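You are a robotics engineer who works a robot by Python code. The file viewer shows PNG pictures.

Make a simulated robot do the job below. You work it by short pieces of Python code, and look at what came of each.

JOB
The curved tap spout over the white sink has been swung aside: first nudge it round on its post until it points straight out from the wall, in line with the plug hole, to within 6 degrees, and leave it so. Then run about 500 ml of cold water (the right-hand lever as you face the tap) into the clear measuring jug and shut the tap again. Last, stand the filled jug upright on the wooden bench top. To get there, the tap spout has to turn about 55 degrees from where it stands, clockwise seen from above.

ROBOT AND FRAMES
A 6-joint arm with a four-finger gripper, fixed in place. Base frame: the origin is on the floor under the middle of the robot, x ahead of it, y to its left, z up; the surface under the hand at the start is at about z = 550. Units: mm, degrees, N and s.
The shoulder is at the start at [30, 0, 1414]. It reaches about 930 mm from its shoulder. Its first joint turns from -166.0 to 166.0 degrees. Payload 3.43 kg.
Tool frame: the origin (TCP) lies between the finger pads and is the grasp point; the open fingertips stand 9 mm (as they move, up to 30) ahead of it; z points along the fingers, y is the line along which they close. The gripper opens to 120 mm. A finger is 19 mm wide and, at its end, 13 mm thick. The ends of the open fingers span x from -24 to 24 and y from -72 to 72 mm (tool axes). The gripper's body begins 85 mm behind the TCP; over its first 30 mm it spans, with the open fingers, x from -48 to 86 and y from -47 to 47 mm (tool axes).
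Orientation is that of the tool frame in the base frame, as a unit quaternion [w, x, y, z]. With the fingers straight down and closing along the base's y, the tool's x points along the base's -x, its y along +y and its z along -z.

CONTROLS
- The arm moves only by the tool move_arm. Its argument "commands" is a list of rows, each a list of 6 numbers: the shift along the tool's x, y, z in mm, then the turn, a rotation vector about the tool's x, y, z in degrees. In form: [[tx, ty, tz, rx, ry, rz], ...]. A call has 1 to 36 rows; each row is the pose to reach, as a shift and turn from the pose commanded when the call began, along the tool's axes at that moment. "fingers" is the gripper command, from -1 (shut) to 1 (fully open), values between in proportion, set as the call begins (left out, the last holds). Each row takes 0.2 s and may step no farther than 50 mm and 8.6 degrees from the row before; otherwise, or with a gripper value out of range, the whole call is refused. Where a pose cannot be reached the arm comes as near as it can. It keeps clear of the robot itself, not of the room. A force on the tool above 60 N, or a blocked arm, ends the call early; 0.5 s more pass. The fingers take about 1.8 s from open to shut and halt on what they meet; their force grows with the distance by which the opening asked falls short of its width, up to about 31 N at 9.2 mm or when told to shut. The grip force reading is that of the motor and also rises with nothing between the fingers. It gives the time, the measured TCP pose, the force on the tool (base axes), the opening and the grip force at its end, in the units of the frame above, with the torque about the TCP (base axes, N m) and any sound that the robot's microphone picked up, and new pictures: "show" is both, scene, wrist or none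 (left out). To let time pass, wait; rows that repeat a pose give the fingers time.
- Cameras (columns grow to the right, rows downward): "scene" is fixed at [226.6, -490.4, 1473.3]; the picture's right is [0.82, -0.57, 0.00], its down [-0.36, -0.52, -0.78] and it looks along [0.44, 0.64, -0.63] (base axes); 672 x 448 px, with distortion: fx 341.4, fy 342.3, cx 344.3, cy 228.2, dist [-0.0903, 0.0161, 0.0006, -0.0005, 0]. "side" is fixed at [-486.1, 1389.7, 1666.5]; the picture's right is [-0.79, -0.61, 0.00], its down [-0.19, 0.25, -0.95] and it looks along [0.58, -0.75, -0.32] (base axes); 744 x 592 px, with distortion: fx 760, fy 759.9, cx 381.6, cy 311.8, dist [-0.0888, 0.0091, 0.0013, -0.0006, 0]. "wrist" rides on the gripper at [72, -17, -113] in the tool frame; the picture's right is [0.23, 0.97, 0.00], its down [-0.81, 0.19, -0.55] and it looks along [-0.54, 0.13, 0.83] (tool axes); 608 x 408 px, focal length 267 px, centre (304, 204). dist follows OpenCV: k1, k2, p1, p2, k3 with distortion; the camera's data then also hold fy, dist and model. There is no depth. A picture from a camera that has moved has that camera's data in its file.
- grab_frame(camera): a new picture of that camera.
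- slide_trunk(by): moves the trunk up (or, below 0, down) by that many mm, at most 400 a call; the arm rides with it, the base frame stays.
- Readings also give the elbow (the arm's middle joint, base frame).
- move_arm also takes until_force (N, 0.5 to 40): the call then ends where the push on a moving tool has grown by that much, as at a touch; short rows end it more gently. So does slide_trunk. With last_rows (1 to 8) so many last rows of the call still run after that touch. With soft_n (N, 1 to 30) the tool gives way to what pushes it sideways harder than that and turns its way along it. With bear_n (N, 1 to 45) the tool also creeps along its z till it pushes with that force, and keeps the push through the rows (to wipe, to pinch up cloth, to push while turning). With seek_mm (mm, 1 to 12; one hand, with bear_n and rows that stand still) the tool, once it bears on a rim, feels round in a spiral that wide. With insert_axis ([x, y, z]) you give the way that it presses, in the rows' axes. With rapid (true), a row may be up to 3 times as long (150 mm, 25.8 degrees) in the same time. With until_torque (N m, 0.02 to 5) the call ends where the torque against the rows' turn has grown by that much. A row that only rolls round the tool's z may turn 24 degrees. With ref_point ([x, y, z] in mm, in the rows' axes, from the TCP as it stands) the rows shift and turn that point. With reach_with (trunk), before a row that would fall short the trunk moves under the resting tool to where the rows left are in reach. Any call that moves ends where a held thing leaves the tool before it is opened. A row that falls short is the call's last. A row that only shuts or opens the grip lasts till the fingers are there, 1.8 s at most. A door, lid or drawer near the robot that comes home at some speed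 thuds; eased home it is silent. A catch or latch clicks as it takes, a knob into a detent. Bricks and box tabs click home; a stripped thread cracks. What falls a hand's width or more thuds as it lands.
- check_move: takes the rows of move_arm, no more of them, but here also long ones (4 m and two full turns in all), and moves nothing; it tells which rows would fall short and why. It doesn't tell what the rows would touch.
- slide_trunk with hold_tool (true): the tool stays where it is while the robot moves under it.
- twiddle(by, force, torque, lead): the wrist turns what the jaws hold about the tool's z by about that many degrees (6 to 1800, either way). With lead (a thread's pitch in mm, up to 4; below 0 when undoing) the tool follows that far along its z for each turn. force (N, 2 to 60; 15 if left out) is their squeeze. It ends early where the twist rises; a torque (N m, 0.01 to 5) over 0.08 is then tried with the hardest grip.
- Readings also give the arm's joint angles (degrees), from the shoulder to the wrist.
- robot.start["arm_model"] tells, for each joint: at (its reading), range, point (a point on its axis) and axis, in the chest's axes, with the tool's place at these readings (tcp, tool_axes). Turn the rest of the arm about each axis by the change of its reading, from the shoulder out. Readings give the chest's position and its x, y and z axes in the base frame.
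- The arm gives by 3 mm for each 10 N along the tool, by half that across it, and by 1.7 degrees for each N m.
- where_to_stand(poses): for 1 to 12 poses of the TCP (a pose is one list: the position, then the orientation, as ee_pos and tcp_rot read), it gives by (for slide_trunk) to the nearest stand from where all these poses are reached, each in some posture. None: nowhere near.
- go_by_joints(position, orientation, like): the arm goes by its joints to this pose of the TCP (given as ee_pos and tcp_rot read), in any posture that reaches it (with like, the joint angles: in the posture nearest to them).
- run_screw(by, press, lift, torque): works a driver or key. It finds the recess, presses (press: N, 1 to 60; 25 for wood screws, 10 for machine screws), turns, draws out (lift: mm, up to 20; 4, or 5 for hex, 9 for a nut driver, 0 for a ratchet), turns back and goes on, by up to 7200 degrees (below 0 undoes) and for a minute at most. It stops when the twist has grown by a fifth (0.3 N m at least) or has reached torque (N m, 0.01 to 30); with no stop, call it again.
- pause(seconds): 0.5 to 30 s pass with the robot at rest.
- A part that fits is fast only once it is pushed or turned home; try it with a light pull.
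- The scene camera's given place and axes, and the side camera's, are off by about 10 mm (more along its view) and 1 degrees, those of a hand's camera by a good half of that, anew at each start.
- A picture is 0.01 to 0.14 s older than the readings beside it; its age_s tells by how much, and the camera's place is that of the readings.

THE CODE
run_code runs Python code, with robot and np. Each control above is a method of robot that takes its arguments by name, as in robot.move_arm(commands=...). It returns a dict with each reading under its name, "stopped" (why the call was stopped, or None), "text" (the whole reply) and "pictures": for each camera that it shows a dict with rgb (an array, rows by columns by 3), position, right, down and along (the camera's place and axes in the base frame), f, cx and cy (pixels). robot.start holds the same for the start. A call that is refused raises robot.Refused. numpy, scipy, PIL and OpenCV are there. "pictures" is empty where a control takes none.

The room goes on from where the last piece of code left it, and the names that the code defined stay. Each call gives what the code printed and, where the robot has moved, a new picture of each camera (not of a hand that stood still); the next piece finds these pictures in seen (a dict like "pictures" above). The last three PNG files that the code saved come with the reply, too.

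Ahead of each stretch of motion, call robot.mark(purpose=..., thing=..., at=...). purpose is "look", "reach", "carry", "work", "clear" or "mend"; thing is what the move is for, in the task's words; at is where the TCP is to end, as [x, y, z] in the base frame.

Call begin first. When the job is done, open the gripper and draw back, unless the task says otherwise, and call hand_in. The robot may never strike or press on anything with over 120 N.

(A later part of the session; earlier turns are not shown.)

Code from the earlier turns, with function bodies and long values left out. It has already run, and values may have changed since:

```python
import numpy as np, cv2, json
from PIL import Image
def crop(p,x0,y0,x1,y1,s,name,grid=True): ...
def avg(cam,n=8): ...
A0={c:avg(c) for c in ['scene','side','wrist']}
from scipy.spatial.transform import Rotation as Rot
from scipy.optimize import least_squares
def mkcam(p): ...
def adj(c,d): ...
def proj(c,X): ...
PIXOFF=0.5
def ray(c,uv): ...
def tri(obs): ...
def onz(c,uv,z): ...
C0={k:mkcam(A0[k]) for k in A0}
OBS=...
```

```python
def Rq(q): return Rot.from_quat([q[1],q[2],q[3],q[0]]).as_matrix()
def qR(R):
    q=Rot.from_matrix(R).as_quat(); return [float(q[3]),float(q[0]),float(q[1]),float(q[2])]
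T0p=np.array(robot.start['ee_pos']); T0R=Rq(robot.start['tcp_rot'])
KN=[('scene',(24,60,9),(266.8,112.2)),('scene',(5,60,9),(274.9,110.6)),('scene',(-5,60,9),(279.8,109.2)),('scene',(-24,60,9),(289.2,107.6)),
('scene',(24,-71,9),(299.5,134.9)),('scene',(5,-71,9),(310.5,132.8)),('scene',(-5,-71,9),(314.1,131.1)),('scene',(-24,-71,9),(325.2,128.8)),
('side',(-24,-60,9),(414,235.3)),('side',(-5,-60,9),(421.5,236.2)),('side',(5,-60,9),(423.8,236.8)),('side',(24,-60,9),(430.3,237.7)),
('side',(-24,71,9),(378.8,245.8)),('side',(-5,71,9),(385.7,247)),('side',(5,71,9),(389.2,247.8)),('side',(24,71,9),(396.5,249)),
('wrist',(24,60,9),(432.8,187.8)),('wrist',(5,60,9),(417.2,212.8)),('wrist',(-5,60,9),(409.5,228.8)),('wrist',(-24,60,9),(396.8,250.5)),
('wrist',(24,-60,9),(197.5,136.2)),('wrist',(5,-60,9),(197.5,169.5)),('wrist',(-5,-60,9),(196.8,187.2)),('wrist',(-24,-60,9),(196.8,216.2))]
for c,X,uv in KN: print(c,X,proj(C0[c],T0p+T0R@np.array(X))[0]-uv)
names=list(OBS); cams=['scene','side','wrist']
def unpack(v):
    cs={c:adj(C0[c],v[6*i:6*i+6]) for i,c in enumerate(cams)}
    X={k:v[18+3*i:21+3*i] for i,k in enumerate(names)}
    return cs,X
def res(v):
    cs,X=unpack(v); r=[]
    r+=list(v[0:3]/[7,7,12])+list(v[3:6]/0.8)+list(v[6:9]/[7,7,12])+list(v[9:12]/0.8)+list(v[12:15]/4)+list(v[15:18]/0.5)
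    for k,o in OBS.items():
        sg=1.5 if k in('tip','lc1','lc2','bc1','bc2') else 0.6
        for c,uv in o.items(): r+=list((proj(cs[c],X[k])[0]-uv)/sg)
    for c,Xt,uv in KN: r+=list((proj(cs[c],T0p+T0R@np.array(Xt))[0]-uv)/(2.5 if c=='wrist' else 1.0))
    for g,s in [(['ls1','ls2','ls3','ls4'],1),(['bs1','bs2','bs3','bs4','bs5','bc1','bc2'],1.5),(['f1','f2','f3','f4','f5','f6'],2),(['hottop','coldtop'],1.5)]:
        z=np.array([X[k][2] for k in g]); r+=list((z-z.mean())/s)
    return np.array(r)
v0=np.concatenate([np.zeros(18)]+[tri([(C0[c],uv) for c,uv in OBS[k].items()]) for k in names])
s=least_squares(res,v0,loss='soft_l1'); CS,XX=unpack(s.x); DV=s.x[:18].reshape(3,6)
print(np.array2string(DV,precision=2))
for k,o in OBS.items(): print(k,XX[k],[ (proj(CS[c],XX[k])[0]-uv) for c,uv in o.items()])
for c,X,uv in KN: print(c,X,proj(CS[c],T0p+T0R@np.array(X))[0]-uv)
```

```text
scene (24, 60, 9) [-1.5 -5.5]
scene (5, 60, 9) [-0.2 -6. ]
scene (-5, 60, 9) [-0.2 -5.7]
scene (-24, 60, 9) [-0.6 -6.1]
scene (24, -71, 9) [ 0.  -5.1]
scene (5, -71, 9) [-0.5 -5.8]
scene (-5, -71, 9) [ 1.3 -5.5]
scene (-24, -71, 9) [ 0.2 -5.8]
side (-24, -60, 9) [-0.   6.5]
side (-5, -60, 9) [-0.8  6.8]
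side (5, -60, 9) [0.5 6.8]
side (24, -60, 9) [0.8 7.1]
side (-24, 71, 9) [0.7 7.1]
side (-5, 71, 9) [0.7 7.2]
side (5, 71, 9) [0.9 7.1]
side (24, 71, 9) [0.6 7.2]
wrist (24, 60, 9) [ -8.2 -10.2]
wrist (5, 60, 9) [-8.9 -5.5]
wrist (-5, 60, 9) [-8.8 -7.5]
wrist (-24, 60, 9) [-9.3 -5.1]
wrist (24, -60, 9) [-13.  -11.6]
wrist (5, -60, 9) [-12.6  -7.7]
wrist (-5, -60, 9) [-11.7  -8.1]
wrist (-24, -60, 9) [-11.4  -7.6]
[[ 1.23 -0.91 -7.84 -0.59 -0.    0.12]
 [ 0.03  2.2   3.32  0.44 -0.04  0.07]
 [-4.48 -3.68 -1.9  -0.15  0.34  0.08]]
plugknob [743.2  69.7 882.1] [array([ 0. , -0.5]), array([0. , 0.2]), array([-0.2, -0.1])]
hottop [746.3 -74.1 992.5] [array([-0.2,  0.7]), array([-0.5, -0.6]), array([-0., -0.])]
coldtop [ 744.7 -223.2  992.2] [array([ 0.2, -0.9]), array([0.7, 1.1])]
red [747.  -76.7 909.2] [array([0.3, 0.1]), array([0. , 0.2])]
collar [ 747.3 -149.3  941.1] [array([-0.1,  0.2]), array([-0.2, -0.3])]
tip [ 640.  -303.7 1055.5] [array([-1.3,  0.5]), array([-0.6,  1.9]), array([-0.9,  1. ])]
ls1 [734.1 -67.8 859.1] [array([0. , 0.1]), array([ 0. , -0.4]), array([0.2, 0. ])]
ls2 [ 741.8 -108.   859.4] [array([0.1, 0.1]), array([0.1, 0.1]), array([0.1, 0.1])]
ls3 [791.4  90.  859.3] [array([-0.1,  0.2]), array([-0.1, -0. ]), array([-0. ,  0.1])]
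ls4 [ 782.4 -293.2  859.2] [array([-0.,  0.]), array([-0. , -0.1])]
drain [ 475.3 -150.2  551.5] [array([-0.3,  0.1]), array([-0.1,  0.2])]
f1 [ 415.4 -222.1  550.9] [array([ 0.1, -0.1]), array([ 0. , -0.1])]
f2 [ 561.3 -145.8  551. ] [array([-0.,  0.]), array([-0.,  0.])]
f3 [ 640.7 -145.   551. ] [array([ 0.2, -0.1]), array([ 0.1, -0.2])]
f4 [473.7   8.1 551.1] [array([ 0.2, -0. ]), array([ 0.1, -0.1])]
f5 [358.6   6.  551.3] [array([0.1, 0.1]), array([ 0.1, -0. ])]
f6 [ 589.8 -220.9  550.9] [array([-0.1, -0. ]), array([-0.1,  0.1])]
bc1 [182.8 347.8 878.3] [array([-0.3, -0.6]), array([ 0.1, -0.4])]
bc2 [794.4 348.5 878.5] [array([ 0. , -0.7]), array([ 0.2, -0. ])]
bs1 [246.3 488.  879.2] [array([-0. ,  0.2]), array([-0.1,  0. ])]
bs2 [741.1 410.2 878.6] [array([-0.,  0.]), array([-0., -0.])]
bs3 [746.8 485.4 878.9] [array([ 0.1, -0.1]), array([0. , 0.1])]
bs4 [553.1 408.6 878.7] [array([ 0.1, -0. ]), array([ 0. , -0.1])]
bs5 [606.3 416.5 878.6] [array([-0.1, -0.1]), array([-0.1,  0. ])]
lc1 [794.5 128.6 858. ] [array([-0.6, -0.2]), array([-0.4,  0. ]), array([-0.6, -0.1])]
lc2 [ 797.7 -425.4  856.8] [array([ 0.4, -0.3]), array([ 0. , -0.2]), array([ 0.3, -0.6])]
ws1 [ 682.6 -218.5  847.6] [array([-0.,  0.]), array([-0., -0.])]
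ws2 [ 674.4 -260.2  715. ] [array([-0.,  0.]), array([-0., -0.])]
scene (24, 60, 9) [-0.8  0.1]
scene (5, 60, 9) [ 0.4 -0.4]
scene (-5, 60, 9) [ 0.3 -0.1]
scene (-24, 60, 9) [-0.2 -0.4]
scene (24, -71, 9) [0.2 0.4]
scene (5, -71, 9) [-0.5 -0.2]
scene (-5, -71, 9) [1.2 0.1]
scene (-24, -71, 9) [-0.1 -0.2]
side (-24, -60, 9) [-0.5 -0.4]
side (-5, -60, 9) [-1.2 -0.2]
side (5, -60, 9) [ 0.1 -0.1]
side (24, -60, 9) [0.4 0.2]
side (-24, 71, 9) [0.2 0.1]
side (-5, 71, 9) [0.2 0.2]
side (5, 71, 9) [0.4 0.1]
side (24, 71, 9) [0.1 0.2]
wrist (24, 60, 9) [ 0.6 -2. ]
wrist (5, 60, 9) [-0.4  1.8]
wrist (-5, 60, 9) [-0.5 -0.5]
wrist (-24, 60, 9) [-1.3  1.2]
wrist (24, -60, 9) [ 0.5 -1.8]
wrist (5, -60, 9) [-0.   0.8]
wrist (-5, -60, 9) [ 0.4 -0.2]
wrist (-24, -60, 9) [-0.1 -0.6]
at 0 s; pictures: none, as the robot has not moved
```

```python
def px(pts,x0,y0,s): return [(a/s+x0-.5,b/s+y0-.5) for a,b in pts]
def fitc(P):
    P=np.array(P)[:,:2]; A=np.c_[2*P,np.ones(len(P))]; s=np.linalg.lstsq(A,(P**2).sum(1),rcond=None)[0]
    r=np.sqrt(s[2]+s[0]**2+s[1]**2); return s[:2],r,np.linalg.norm(P-s[:2],axis=1)-r
wb=px([(162,350),(200,250),(280,195),(370,174),(440,195),(470,260),(440,340),(350,415),(260,437),(190,415)],450,120,6)
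print('base wrist',fitc([onz(CS['wrist'],u,881) for u in wb]))
wr=px([(397,610),(430,520),(500,450),(555,417),(635,380),(720,360),(800,358),(812,615),(720,668),(610,710),(540,718),(480,710),(420,675)],450,120,6)
sr=px([(169,270),(200,222),(303,188),(370,182),(530,245),(480,300),(399,326),(345,331),(262,340),(200,322)],190,350,6)
cr=px([(256,432),(290,380),(372,355),(460,343),(540,364),(592,410),(540,465),(450,487),(360,491),(290,478)],210,100,9)
for z in (1010,1020,1025,1030,1035,1040):
    print(z,[ (fitc([onz(CS[c],u,z) for u in U])[:2]) for c,U in (('wrist',wr),('side',sr),('scene',cr))])
print('spout lip',onz(CS['wrist'],px([(914,530)],450,120,6)[0],1028))
# handle
hb=tri([(CS['wrist'],px([(92,350)],450,120,6)[0]),(CS['scene'],px([(630,780)],210,100,9)[0]),(CS['side'],px([(535,440)],190,350,6)[0])]); print('handle bottom',hb)
ht=tri([(CS['wrist'],px([(290,525)],450,120,6)[0]),(CS['scene'],px([(580,540)],210,100,9)[0]),(CS['side'],px([(515,210)],190,350,6)[0])]); print('handle top',ht)
# sink rim
for u in px([(60,350),(75,322),(300,225),(535,125),(575,133),(800,335),(1030,540),(1028,580),(815,770),(228,770),(130,540)],170,190,3): print('rim',onz(CS['scene'],u,860))
for u in px([(185,548),(540,355),(865,715),(275,765)],170,190,3): print('floor',onz(CS['scene'],u,556))
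# other things on the bench
print('sponge',[onz(CS['side'],u,910) for u in px([(214,745),(360,672),(447,720),(300,802)],270,300,4)])
print('brush',[onz(CS['side'],u,905) for u in px([(620,400),(805,462)],0,340,2.5)], 'top',tri([(CS['side'],px([(665,335)],0,340,2.5)[0]),(CS['scene'],px([(400,372)],100,70,4)[0])]),tri([(CS['side'],px([(765,392)],0,340,2.5)[0]),(CS['scene'],px([(272,408)],100,70,4)[0])]))
print('bottle',tri([(CS['side'],px([(325,118)],0,340,2.5)[0]),(CS['scene'],px([(722,175)],100,70,4)[0])]))
bw=px([(30,335),(100,255),(290,212),(422,275),(340,365),(130,406)],0,340,2.5); bs=px([(405,212),(470,170),(590,152),(677,182),(620,232),(500,250)],100,70,4)
for z in (980,1000,1010): print('bowl',z,fitc([onz(CS['side'],u,z) for u in bw])[:2],fitc([onz(CS['scene'],u,z) for u in bs])[:2])
```

```text
base wrist (array([554.2, 469.6]), np.float64(49.88907134509768), array([-1.7,  1.8,  0.6, -0.2, -0.7, -0.6,  0.2,  1.2,  0.4, -0.9]))
1010 [(array([559.6, 488.1]), np.float64(62.106923796992135)), (array([579.4, 451.2]), np.float64(60.85145725017703)), (array([565.6, 498.1]), np.float64(60.88272232919981))]
1020 [(array([555.4, 475.4]), np.float64(60.42422102578095)), (array([563.1, 465.5]), np.float64(59.92006808272221)), (array([558.3, 476.9]), np.float64(59.58427281064777))]
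1025 [(array([553.3, 469.1]), np.float64(59.58286964017633)), (array([555. , 472.7]), np.float64(59.45437349899252)), (array([554.7, 466.3]), np.float64(58.935048051375105))]
1030 [(array([551.2, 462.7]), np.float64(58.74151825457371)), (array([546.8, 479.8]), np.float64(58.98867891526675)), (array([551. , 455.7]), np.float64(58.28582329209346))]
1035 [(array([549.1, 456.4]), np.float64(57.90016686897042)), (array([538.7, 487. ]), np.float64(58.52298433153658)), (array([547.4, 445.1]), np.float64(57.63659853281515))]
1040 [(array([547.1, 450. ]), np.float64(57.05881548336949)), (array([530.5, 494.2]), np.float64(58.057289747810636)), (array([543.8, 434.5]), np.float64(56.98737377353621))]
spout lip [ 530.   529.9 1028. ]
handle bottom [573.4 376.  915.1]
handle top [ 571.8  383.2 1008.3]
rim [209.1 108.1 860. ]
rim [226.9 129.6 860. ]
rim [421.6 129.3 860. ]
rim [666.3 127.2 860. ]
rim [690.9  95.9 860. ]
rim [ 688.4 -198.7  860. ]
rim [ 688.  -409.1  860. ]
rim [ 663.2 -425.2  860. ]
rim [ 471.3 -422.8  860. ]
rim [ 204.  -239.7  860. ]
rim [204.3 -75.  860. ]
floor [236.8  94.3 556. ]
floor [653.7  94.4 556. ]
floor [ 659.4 -381.3  556. ]
floor [ 228.2 -131.6  556. ]
sponge [array([334.6, 498.3, 910. ]), array([322.7, 407.2, 910. ]), array([263.7, 415.8, 910. ]), array([273.3, 509.9, 910. ])]
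brush [array([415.7, 610.2, 905. ]), array([261.2, 584.7, 905. ])] top [392.5 588.1 960.3] [290.2 595.2 957.5]
bottle [ 717.3  628.9 1046.7]
bowl 980 (array([638.6, 774.8]), np.float64(135.32857110801424)) (array([617.5, 850.8]), np.float64(134.63696579908495))
bowl 1000 (array([605.8, 792.7]), np.float64(131.36777833812695)) (array([601.7, 796.8]), np.float64(129.2394817112336))
bowl 1010 (array([589.3, 801.7]), np.float64(129.38738195318655)) (array([593.8, 769.8]), np.float64(126.54073966730488))
at 0 s; pictures: none, as the robot has not moved
```

```python
JC=np.array([554.3,469.5]); JZ=879.; JH=146.; RB=50.; RT=59.5
def oncone(c,uv,cen,z0,far=False,dr=0):
    d=ray(c,uv); ts=np.arange(100,2500,0.1); P=c['C']+ts[:,None]*d
    f=np.linalg.norm(P[:,:2]-cen,axis=1)-(RB+dr+(RT-RB)*(P[:,2]-z0)/JH)
    i=np.where(f<0)[0]
    if len(i)==0: return None
    p=P[i[-1] if far else i[0]]; return np.array([p[2]-z0,np.degrees(np.arctan2(p[1]-cen[1],p[0]-cen[0]))])
for u in px([(467,378),(464,412),(460,447),(462,485),(457,520),(466,562),(466,600),(466,645)],190,350,6): print(oncone(CS['side'],u,JC,JZ))
def enh(p,x0,y0,x1,y1,s,name,sig=6,g=3):
    im=(p['rgb'] if isinstance(p,dict) else p).astype(np.float32); b=cv2.GaussianBlur(im,(0,0),sig)
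    crop(np.clip(128+(im-b)*g,0,255).astype(np.uint8),x0,y0,x1,y1,s,name)
A0['side']=avg('side',24)
enh(A0['side'],210,370,295,475,10,'a.png')
POST=np.array([746.5,-149.5]); 
sd=np.array([640-746.5,-303.7+149.5]); sd/=np.linalg.norm(sd); n=np.array([-sd[1],sd[0],0])
def onplane(c,uv,p0,n):
    d=ray(c,uv); return c['C']+d*np.dot(p0-c['C'],n)/np.dot(d,n)
for u in px([(350,700),(352,500),(352,380),(375,295),(405,255),(560,180),(610,188),(680,230),(720,290),(740,370),(740,474)],310,200,6):
    p=onplane(CS['side'],u,np.r_[POST,0],n); print('spout r,z',np.dot(p[:2]-POST,sd).round(1),p[2].round(1))
# drum overlay
im=A0['side']['rgb'].copy()
def circ(c,r,z,n=90): 
    a=np.linspace(0,2*np.pi,n); return np.c_[c[0]+r*np.cos(a),c[1]+r*np.sin(a),np.full(n,z)]
for z in (1250,1000):
    for u in proj(CS['side'],circ((0,0),170,z)): cv2.circle(im,(int(round(u[0])),int(round(u[1]))),1,(255,0,0),-1)
crop(im,480,150,744,592,2.5,'b.png')
```

```text
[120.8 174.7]
[108.7 173.3]
[ 96.5 171.5]
[ 82.  172.2]
[ 69.7 169.8]
[ 52.5 173.4]
[ 38.1 173.2]
[ 20.8 172.9]
spout r,z 0.0 969.8
spout r,z 1.4 1065.4
spout r,z 1.6 1121.4
spout r,z 12.5 1159.8
spout r,z 26.5 1177.1
spout r,z 99.3 1206.3
spout r,z 123.1 1201.0
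spout r,z 157.2 1179.2
spout r,z 177.3 1149.7
spout r,z 188.0 1111.0
spout r,z 189.2 1060.9
at 0 s; pictures: a.png, b.png
```

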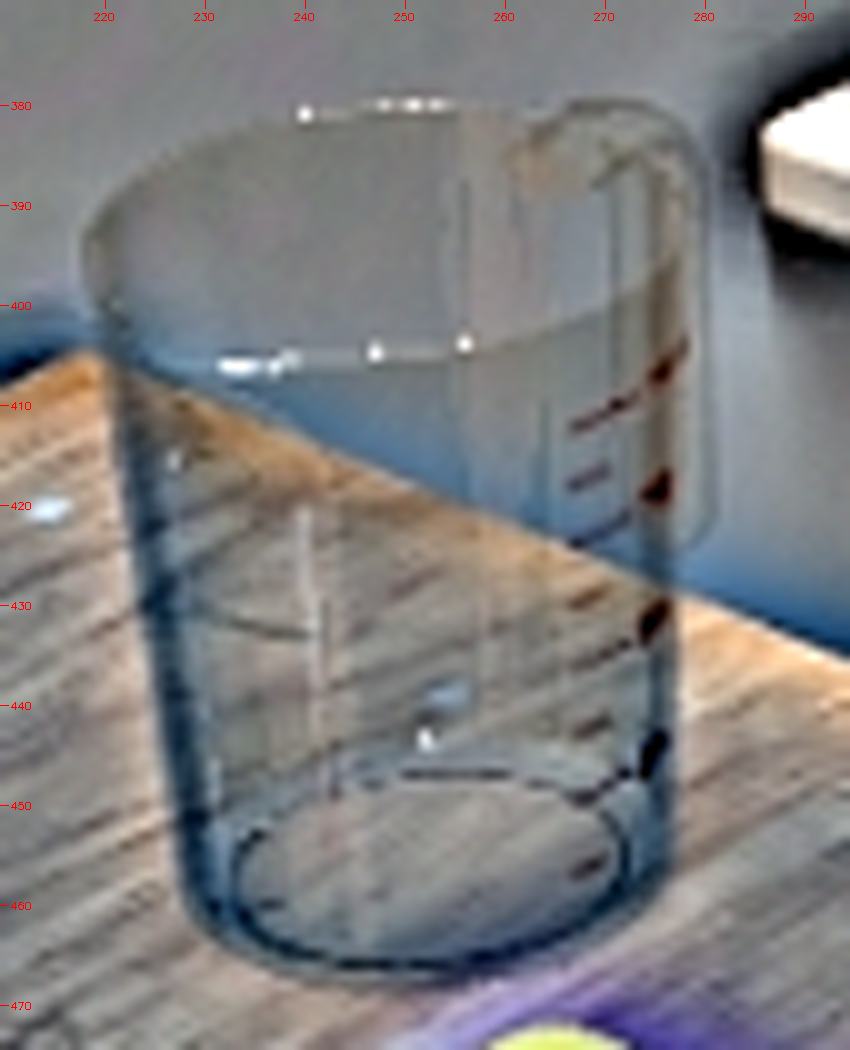

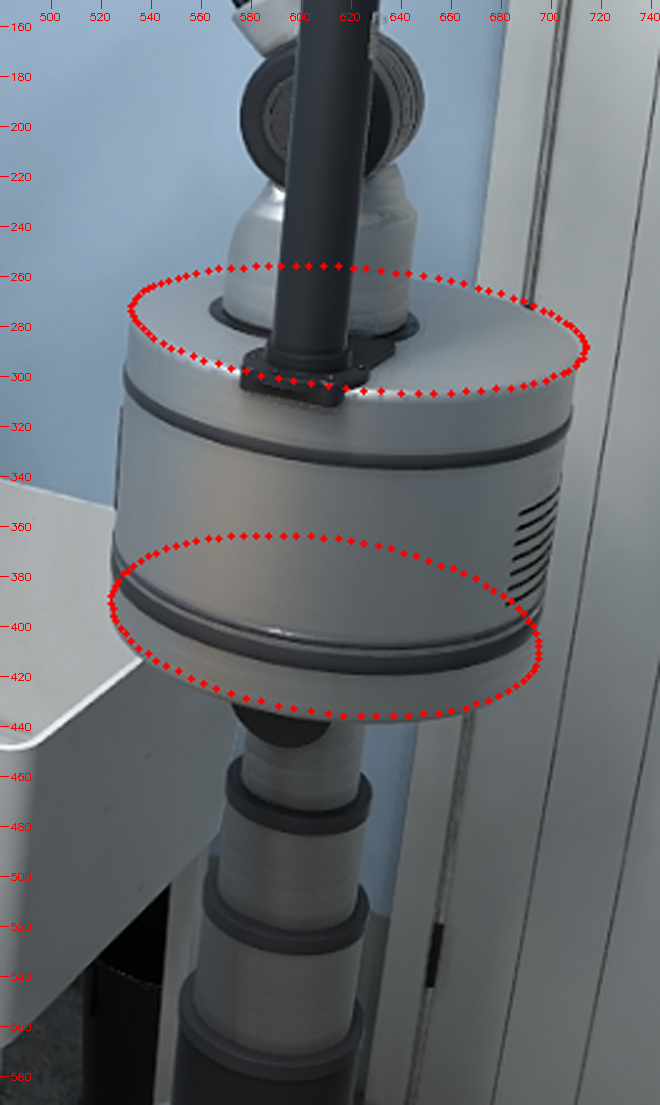

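```python
from scipy.spatial.transform import Slerp
from scipy.interpolate import PchipInterpolator, CubicSpline
AM=robot.start['arm_model']; AP=np.array(AM['point']); AA=np.array(AM['axis']); AT=np.array(AM['at'])
def fk(q,chest):
    R=np.eye(3); t=np.zeros(3); pts=[]
    for i in range(7):
        pts.append(R@AP[i]+t)
        if np.linalg.norm(AA[i])<.5: continue
        Ri=Rot.from_rotvec(AA[i]/np.linalg.norm(AA[i])*np.radians(q[i]-AT[i])).as_matrix()
        t=t+R@(AP[i]-Ri@AP[i]); R=R@Ri
    return R@np.array(AM['tcp'])+t+chest, R@np.array(AM['tool_axes']).T, np.array(pts)+chest
def ik(p,R,chest,q0):
    idx=[0,1,3,4,5,6]
    def f(v):
        q=np.zeros(7); q[idx]=v; pp,RR,_=fk(q,chest)
        return np.r_[pp-p,200*Rot.from_matrix(RR@R.T).as_rotvec()]
    s=least_squares(f,np.array(q0,float)[idx]); q=np.zeros(7); q[idx]=s.x
    return q,np.linalg.norm(s.fun)
def u2(a): return np.array([np.cos(np.radians(a)),np.sin(np.radians(a)),0.])
def ori(xaz,tilt=0,taz=0):
    """tool x at azimuth xaz, fingers down, then fingers swung by tilt towards azimuth taz"""
    x=u2(xaz); z=np.array([0,0,-1.]); R=np.c_[x,np.cross(z,x),z]
    return Rot.from_rotvec(np.cross(z,u2(taz))*np.radians(tilt)).as_matrix()@R
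S=dict(p=T0p.copy(),R=ori(180),q=np.array(robot.start['joint angles']),chest=np.array(robot.start['chest position']),last=robot.start)
def rows_of(poses):
    return [[*map(float,S['R'].T@(p-S['p'])),*map(float,np.degrees(Rot.from_matrix(S['R'].T@R).as_rotvec()))] for p,R in poses]
def retime(dense,v,w,ease=3):
    """dense poses -> rows of at most v mm and w degrees, eased at both ends"""
    P=np.array([d[0] for d in dense]); Rs=Rot.from_matrix(np.array([d[1] for d in dense]))
    ds=np.maximum(np.linalg.norm(np.diff(P,axis=0),axis=1)/v,np.degrees((Rs[:-1].inv()*Rs[1:]).magnitude())/w)+1e-9
    s=np.r_[0,np.cumsum(ds)]; e0,e1=(ease,ease) if np.isscalar(ease) else ease
    n=1
    while True:
        k=np.arange(n); wt=np.minimum(1,np.minimum((k+1)/(e0+1),(n-k)/(e1+1)))
        if wt.sum()>=s[-1]: break
        n+=1
    t=np.minimum(np.cumsum(wt)/wt.sum()*s[-1],s[-1]); sl=Slerp(s,Rs)
    return [(np.array([np.interp(a,s,P[:,j]) for j in range(3)]),sl(a).as_matrix()) for a in t]
def blend(way,r=60,start=None):
    """polyline through way [(p,R)] with rounded corners"""
    W=[start or (S['p'],S['R'])]+list(way); P=[np.array(w[0],float) for w in W]
    L=np.array([max(np.linalg.norm(P[i+1]-P[i]),1e-3) for i in range(len(P)-1)]); s=np.r_[0,np.cumsum(L)]
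    sl=Slerp(s,Rot.from_matrix(np.array([w[1] for w in W]))); rr=[r]*len(W) if np.isscalar(r) else [0]+list(r)+[0]
    out=[]
    for a in np.linspace(0,s[-1],400):
        p=np.array([np.interp(a,s,[q[j] for q in P]) for j in range(3)])
        for i in range(1,len(W)-1):
            r0=min(rr[i],L[i-1]*(1 if i==1 and len(W)==3 else .5)); r1=min(rr[i],L[i]*.5)
            if s[i]-r0<a<s[i]+r1:
                t=(a-s[i]+r0)/(r0+r1); A=P[i]+(P[i-1]-P[i])*r0/L[i-1]; B=P[i]+(P[i+1]-P[i])*r1/L[i]
                p=(1-t)**2*A+2*t*(1-t)*P[i]+t*t*B
        out.append((p,sl(min(a,s[-1])).as_matrix()))
    return out
def report(r):
    S['last']=r; S['q']=np.array(r['joint angles']); S['chest']=np.array(r['chest position'])
    print(r['text'])
def go(poses,**kw):
    r=robot.move_arm(commands=rows_of(poses),**kw); report(r)
    if r['stopped']: S['p']=np.array(r['ee_pos']); S['R']=Rq(r['tcp_rot']); print('STOPPED',r['stopped'])
    else: S['p'],S['R']=poses[-1][0].copy(),poses[-1][1].copy()
    print('cmd',S['p'],'err',np.array(r['ee_pos'])-S['p'],np.degrees(Rot.from_matrix(Rq(r['tcp_rot'])@S['R'].T).as_rotvec()))
    return r
def sim(poses,chest=None,q=None,every=3):
    q=S['q'] if q is None else q; chest=S['chest'] if chest is None else chest
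    for i,(p,R) in enumerate(poses):
        q,e=ik(p,R,chest,q)
        if i%every==0 or i==len(poses)-1 or e>1: print(i,p,q,round(e,1),'wrist',p-248*R[:,2])
    return q
def spose(phi,off,z=1180,r=150):
    t=np.array([np.sin(np.radians(phi)),-np.cos(np.radians(phi)),0])
    return (np.r_[POST,z]+r*u2(phi)+off*t, ori(phi))
PHI0=235.3
pre=spose(PHI0,30)
way1=retime(blend([(pre[0]+[0,0,90],pre[1]),pre],r=45),40,8,3)
print(len(way1)); q=sim(way1,every=1)
print(robot.check_move(commands=rows_of(way1))['text'])
ch=S['chest']+[0,0,-130]
for nm,p,R in [('bench',np.array([511,431,1005.]),ori(312,3.7,42)),('sink',np.array([518,-150,677.]),ori(270,3.7,0)),('sink2',np.array([400,-150,700.]),ori(270,3.7,0)),('over',np.array([400,-100,1050.]),ori(270,3.7,0))]:
    print(nm,ik(p,R,ch,[0,60,0,60,0,60,-80]))
```

```text
14
0 [ 486.    32.1 1266.6] [ -4.1  26.9   0.  106.3   0.   46.7   2.6] 0.0 wrist [ 486.    32.1 1514.6]
1 [ 494.6   15.6 1266.8] [ -2.   27.9   0.  104.6   0.   47.5  -2.6] 0.0 wrist [ 494.6   15.6 1514.8]
2 [ 507.5   -9.1 1267.1] [  1.   29.6   0.  101.6  -0.   48.8 -10.2] 0.0 wrist [ 507.5   -9.1 1515.1]
3 [ 524.8  -42.1 1267.5] [  4.8  32.1   0.   97.1   0.   50.8 -20.2] 0.0 wrist [ 524.8  -42.1 1515.5]
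4 [ 542.   -75.1 1267.9] [  8.3  34.9   0.   91.9  -0.   53.2 -29.8] 0.0 wrist [ 542.   -75.1 1515.9]
5 [ 559.2 -108.  1268.3] [ 11.5  38.2   0.   85.8  -0.   56.  -39.2] 0.0 wrist [ 559.2 -108.  1516.3]
6 [ 576.5 -141.  1268.6] [ 14.4  41.9   0.   78.8   0.   59.3 -48.3] 0.0 wrist [ 576.5 -141.  1516.6]
7 [ 593.7 -173.9 1269. ] [ 17.1  46.2   0.   70.6  -0.   63.2 -57.1] 0.0 wrist [ 593.7 -173.9 1517. ]
8 [ 610.9 -206.9 1269.4] [ 19.6  51.3   0.   60.7  -0.   68.  -65.7] 0.0 wrist [ 610.9 -206.9 1517.4]
9 [ 627.5 -238.6 1264.5] [ 21.7  57.8   0.   48.9  -0.   73.4 -74.7] 0.0 wrist [ 627.5 -238.6 1512.5]
10 [ 636.1 -255.1 1235.8] [ 22.8  63.3   0.   42.8   0.   73.9 -78.1] 0.0 wrist [ 636.1 -255.1 1483.8]
11 [ 636.4 -255.7 1207.9] [ 22.8  65.2   0.   44.    0.   70.9 -78.1] 0.0 wrist [ 636.4 -255.7 1455.9]
12 [ 636.4 -255.7 1189.3] [ 22.8  66.5   0.   44.5   0.   69.  -78.1] 0.0 wrist [ 636.4 -255.7 1437.3]
13 [ 636.4 -255.7 1180. ] [ 22.8  67.2   0.   44.7   0.   68.1 -78.1] 0.0 wrist [ 636.4 -255.7 1428. ]
every row is in reach
bench (array([-42. ,  64.9,   0. ,  58.2,   0. ,  53.2, -90. ]), np.float64(7.202364215434087e-11))
sink (array([  17.6,   94.3,    0. ,   66.1,    4. ,   16.1, -111.4]), np.float64(4.736183178032397e-12))
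sink2 (array([ 22.9,  85.3,   0. ,  96.3, -16. ,  -5.2, -96.9]), np.float64(2.5500056486780187e-13))
over (array([  15.7,   27.7,    0. ,  127.7,    2.8,   21.1, -108.3]), np.float64(6.3500830180822745e-12))
at 0 s; pictures: scene, wrist, side
```

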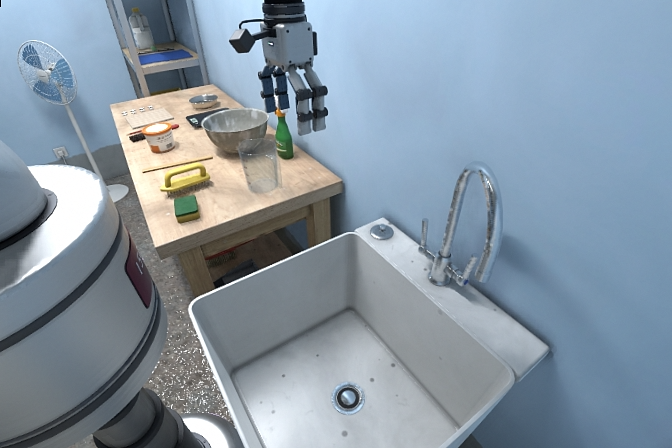

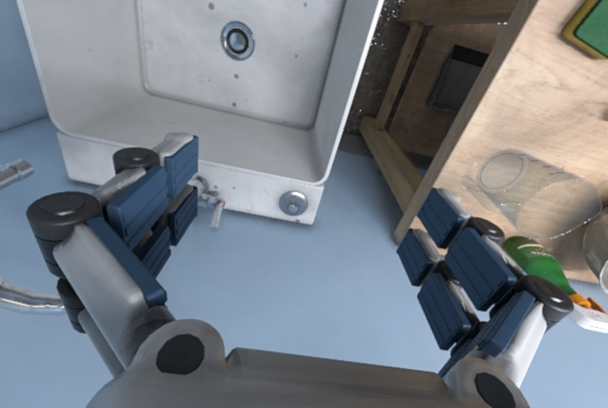

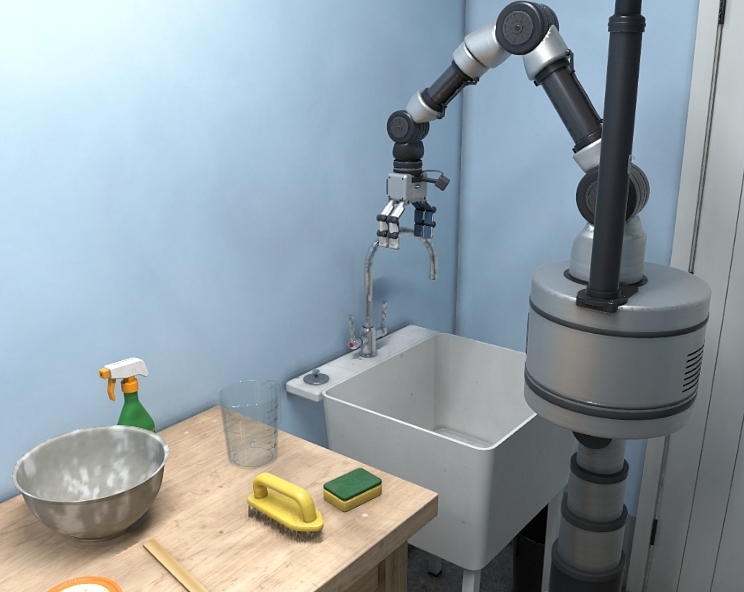

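```python
robot.mark(purpose='reach',thing='tap spout',at=[float(v) for v in pre[0]])
r=go(way1)
```

```text
t: 3.3
ee_pos: [636.7, -254.7, 1181.6]
tcp_rot: [0.0, -0.463, 0.886, 0.001]
force: [0.2, 0.2, -0.5]
torque: [0.02, 0.01, -0.02]
finger_gap: 119.4
gripper_force: 0.0
joint angles: [22.8, 67.6, 0.0, 44.1, 0.0, 68.4, -78.1]
elbow: [343.6, -133.3, 1514.2]
joints allow a turn about the tool's z of: [250.0, -90.0]
trunk travel left (down, up): [-325.0, 115.0]
chest position: [1.0, -0.7, 1413.1]
chest axes: [[1.0, 0.0, 0.0], [0.0, 1.0, 0.0], [0.0, 0.0, 1.0]]
cmd [ 636.4 -255.7 1180. ] err [0.3 1.  1.6] [ 0.1  0.1 -0.1]
at 3 s; pictures: scene, wrist, side
```

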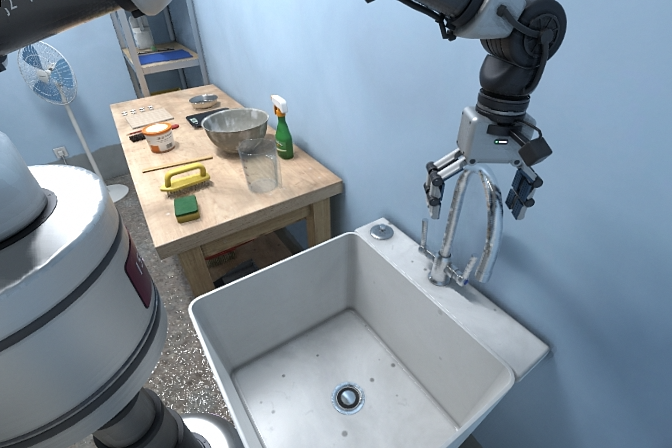

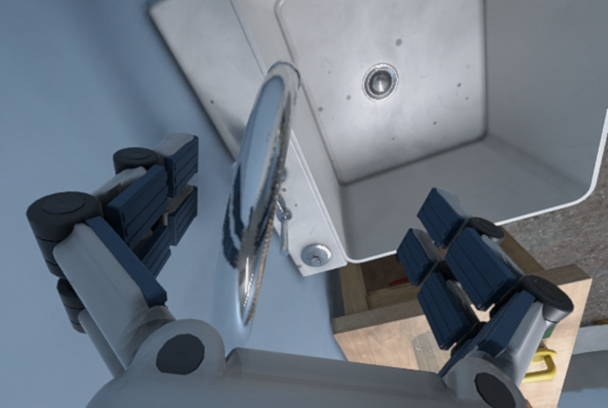

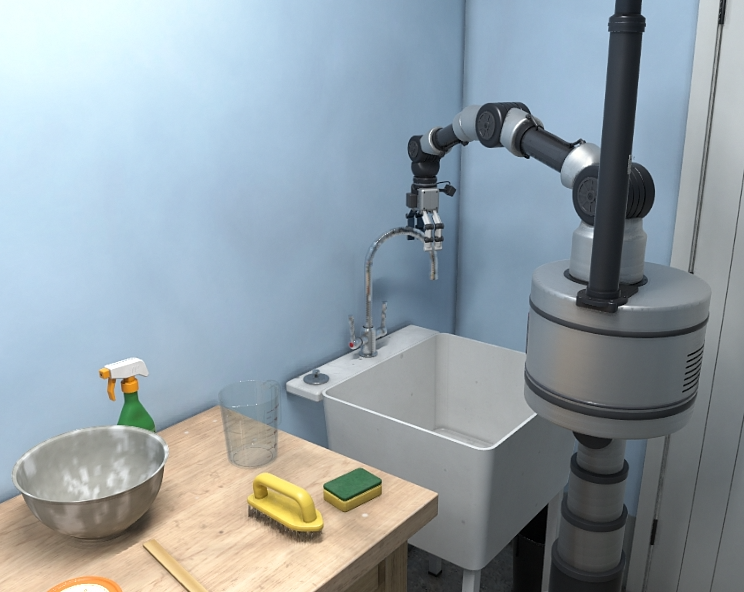

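```python
def cam(name,p): return adj(mkcam(p),DV[cams.index(name)]) if name=='wrist' else CS[name]
def spout_line(phi,Rr=189,zc=1112,zt=1057):
    a=np.linspace(0,np.pi,25); rz=[(0,z) for z in np.linspace(945,zc,12)]+[(Rr/2-Rr/2*np.cos(t),zc+Rr/2*np.sin(t)) for t in a]+[(Rr,z) for z in np.linspace(zc,zt,6)]
    return np.array([np.r_[POST,z]+r*u2(phi) for r,z in rz])
def over(p,c,sets,box,s,name,cols=[(255,0,0),(0,255,0),(255,255,0),(255,0,255),(0,255,255)]):
    x0,y0,x1,y1=box; im=p['rgb'] if isinstance(p,dict) else p
    im=cv2.resize(np.ascontiguousarray(im[y0:y1,x0:x1]),None,fx=s,fy=s,interpolation=cv2.INTER_CUBIC)
    for k,X in enumerate(sets):
        for u in proj(c,X):
            if np.all(np.abs(u)<5000): cv2.circle(im,(int(round((u[0]-x0+.5)*s)),int(round((u[1]-y0+.5)*s))),1,cols[k%len(cols)],-1)
    Image.fromarray(im).save(name)
W1=avg('wrist',4); c1=cam('wrist',W1)
over(W1,c1,[spout_line(PHI0),np.array([XX[k] for k in ['drain','f1','f2','f3','f4','f5','f6','plugknob','hottop','red','ls4']])],(130,0,500,350),3,'a.png')
over(A0['scene'],CS['scene'],[spout_line(PHI0)],(400,140,540,300),6,'b.png')
push=[spose(PHI0,o) for o in np.linspace(30,46,10)]+[spose(PHI0-(PHI0-180)*t,46+3.7*min(1,t*5)) for t in np.linspace(0.01,1,100)]
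way2=retime(push,13,5,3); print(len(way2)); sim(way2); print(robot.check_move(commands=rows_of(way2))['text'])
```

```text
17
0 [ 633.9 -254.  1180. ] [ 22.8  66.4   0.   46.5   0.   67.1 -78.1] 0.0 wrist [ 633.9 -254.  1428. ]
3 [ 614.4 -235.  1180. ] [ 21.9  60.4   0.   58.8  -0.   60.7 -72.4] 0.0 wrist [ 614.4 -235.  1428. ]
6 [ 597.6 -202.3 1180. ] [ 19.6  55.4   0.   69.3  -0.   55.3 -57.4] 0.0 wrist [ 597.6 -202.3 1428. ]
9 [ 589.4 -166.5 1180. ] [ 16.5  52.3   0.   75.7  -0.   52.  -41. ] 0.0 wrist [ 589.4 -166.5 1428. ]
12 [ 589.7 -129.7 1180. ] [ 13.   51.    0.   78.5   0.   50.5 -24.1] 0.0 wrist [ 589.7 -129.7 1428. ]
15 [ 595.6 -102.7 1180. ] [ 10.2  51.    0.   78.4  -0.   50.6 -11.4] 0.0 wrist [ 595.6 -102.7 1428. ]
16 [ 596.5  -99.8 1180. ] [ 9.9 51.1  0.  78.3  0.  50.6 -9.9] 0.0 wrist [ 596.5  -99.8 1428. ]
every row is in reach
at 3 s; pictures: scene, wrist, side, a.png, b.png
```

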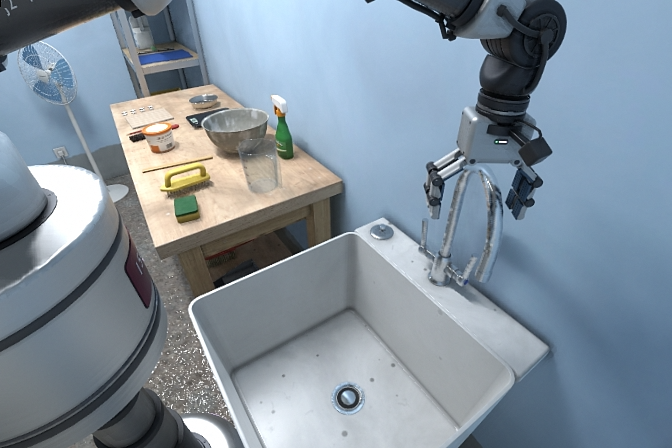

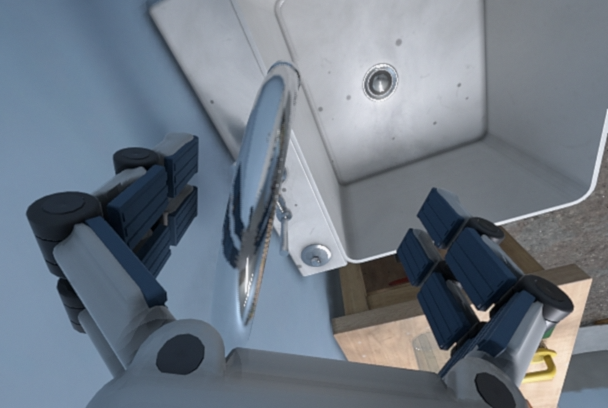

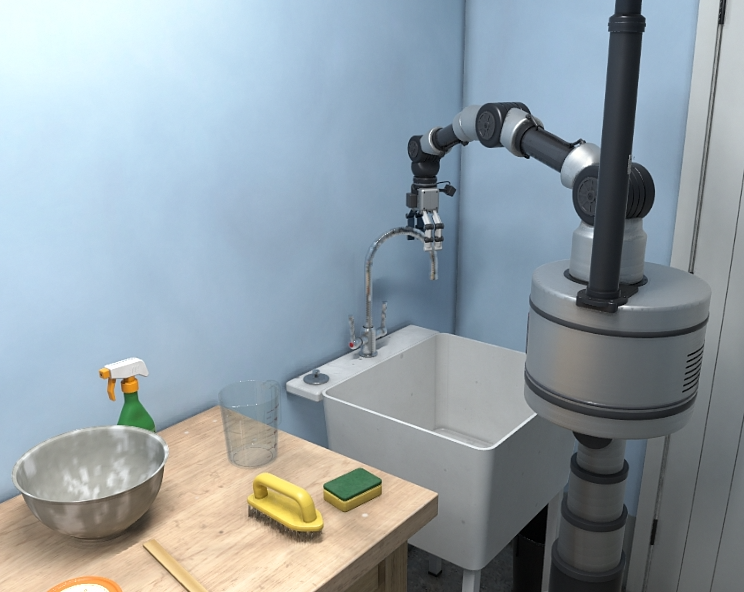

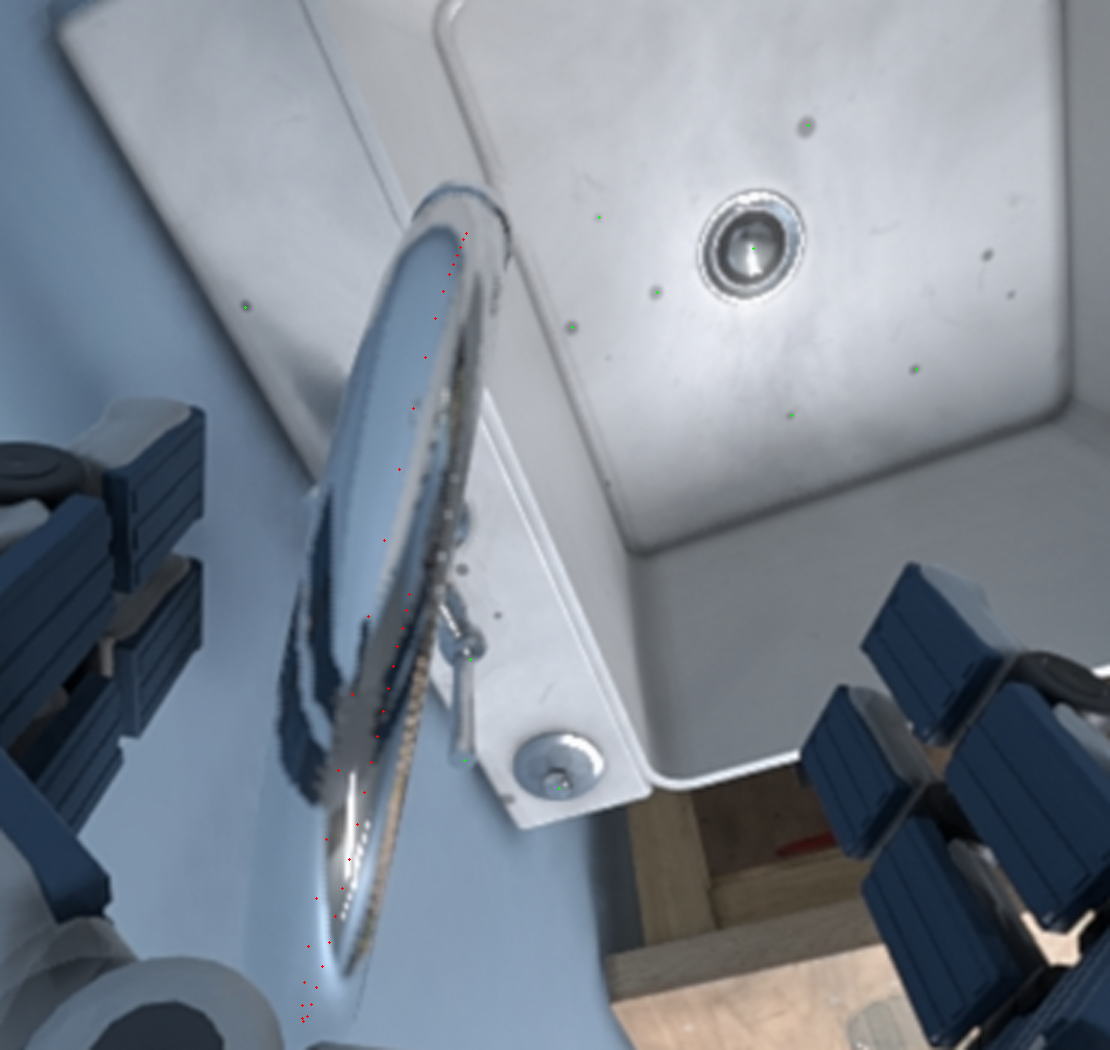

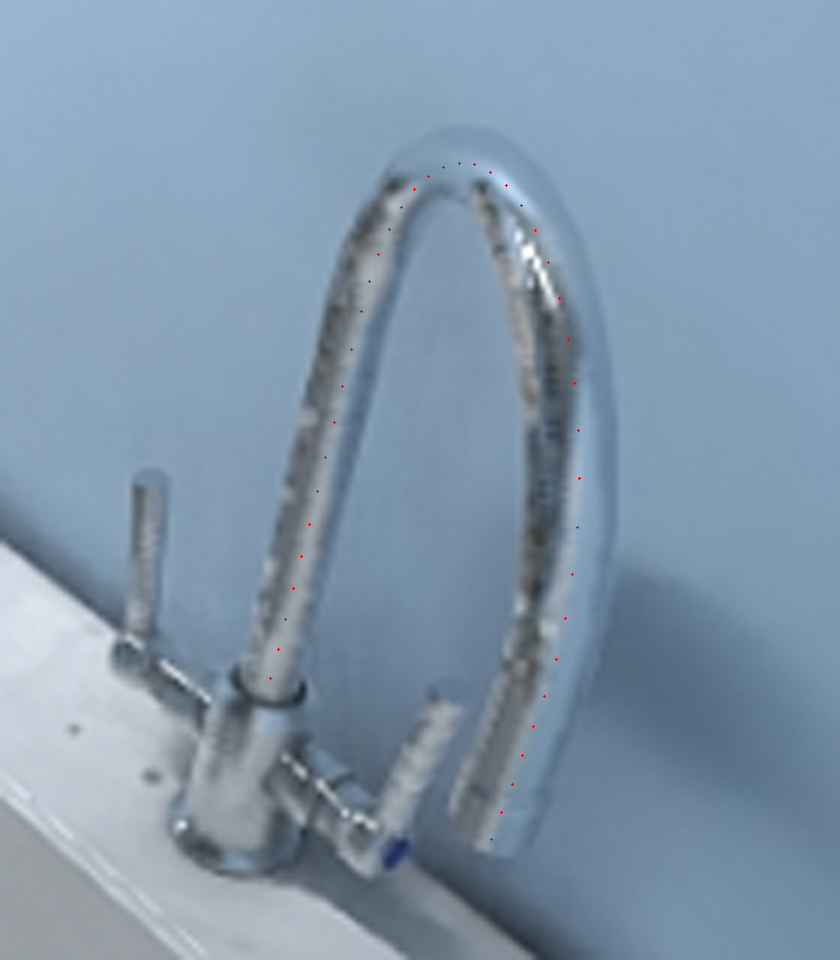

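```python
robot.mark(purpose='work',thing='tap spout',at=[float(v) for v in way2[-1][0]])
r=go(way2)
W2=avg('wrist',4); c2=cam('wrist',W2); SC2=avg('scene',4)
over(W2,c2,[spout_line(180),spout_line(186),spout_line(174),np.array([XX[k] for k in ['drain','f1','f2','f3','f4','f5','f6','plugknob','hottop','red','ls4']])],(100,0,470,350),3,'a.png')
over(SC2,CS['scene'],[spout_line(180),spout_line(186),spout_line(174)],(340,100,500,300),5,'b.png')
```

```text
t: 7.2
ee_pos: [595.5, -100.1, 1181.8]
tcp_rot: [0.0, -0.001, 1.0, 0.0]
force: [-0.4, -0.3, -0.4]
torque: [0.03, -0.01, 0.05]
finger_gap: 119.4
gripper_force: 0.1
joint angles: [9.9, 51.2, 0.0, 78.2, -0.2, 50.6, -9.9]
elbow: [324.2, -51.7, 1603.5]
joints allow a turn about the tool's z of: [180.0, -160.0]
trunk travel left (down, up): [-325.0, 115.0]
chest position: [1.0, -0.8, 1413.0]
chest axes: [[1.0, 0.0, 0.0], [0.0, 1.0, 0.0001], [0.0, -0.0001, 1.0]]
cmd [ 596.5  -99.8 1180. ] err [-1.  -0.3  1.8] [0.  0.  0.1]
at 7 s; pictures: scene, wrist, side, a.png, b.png
```

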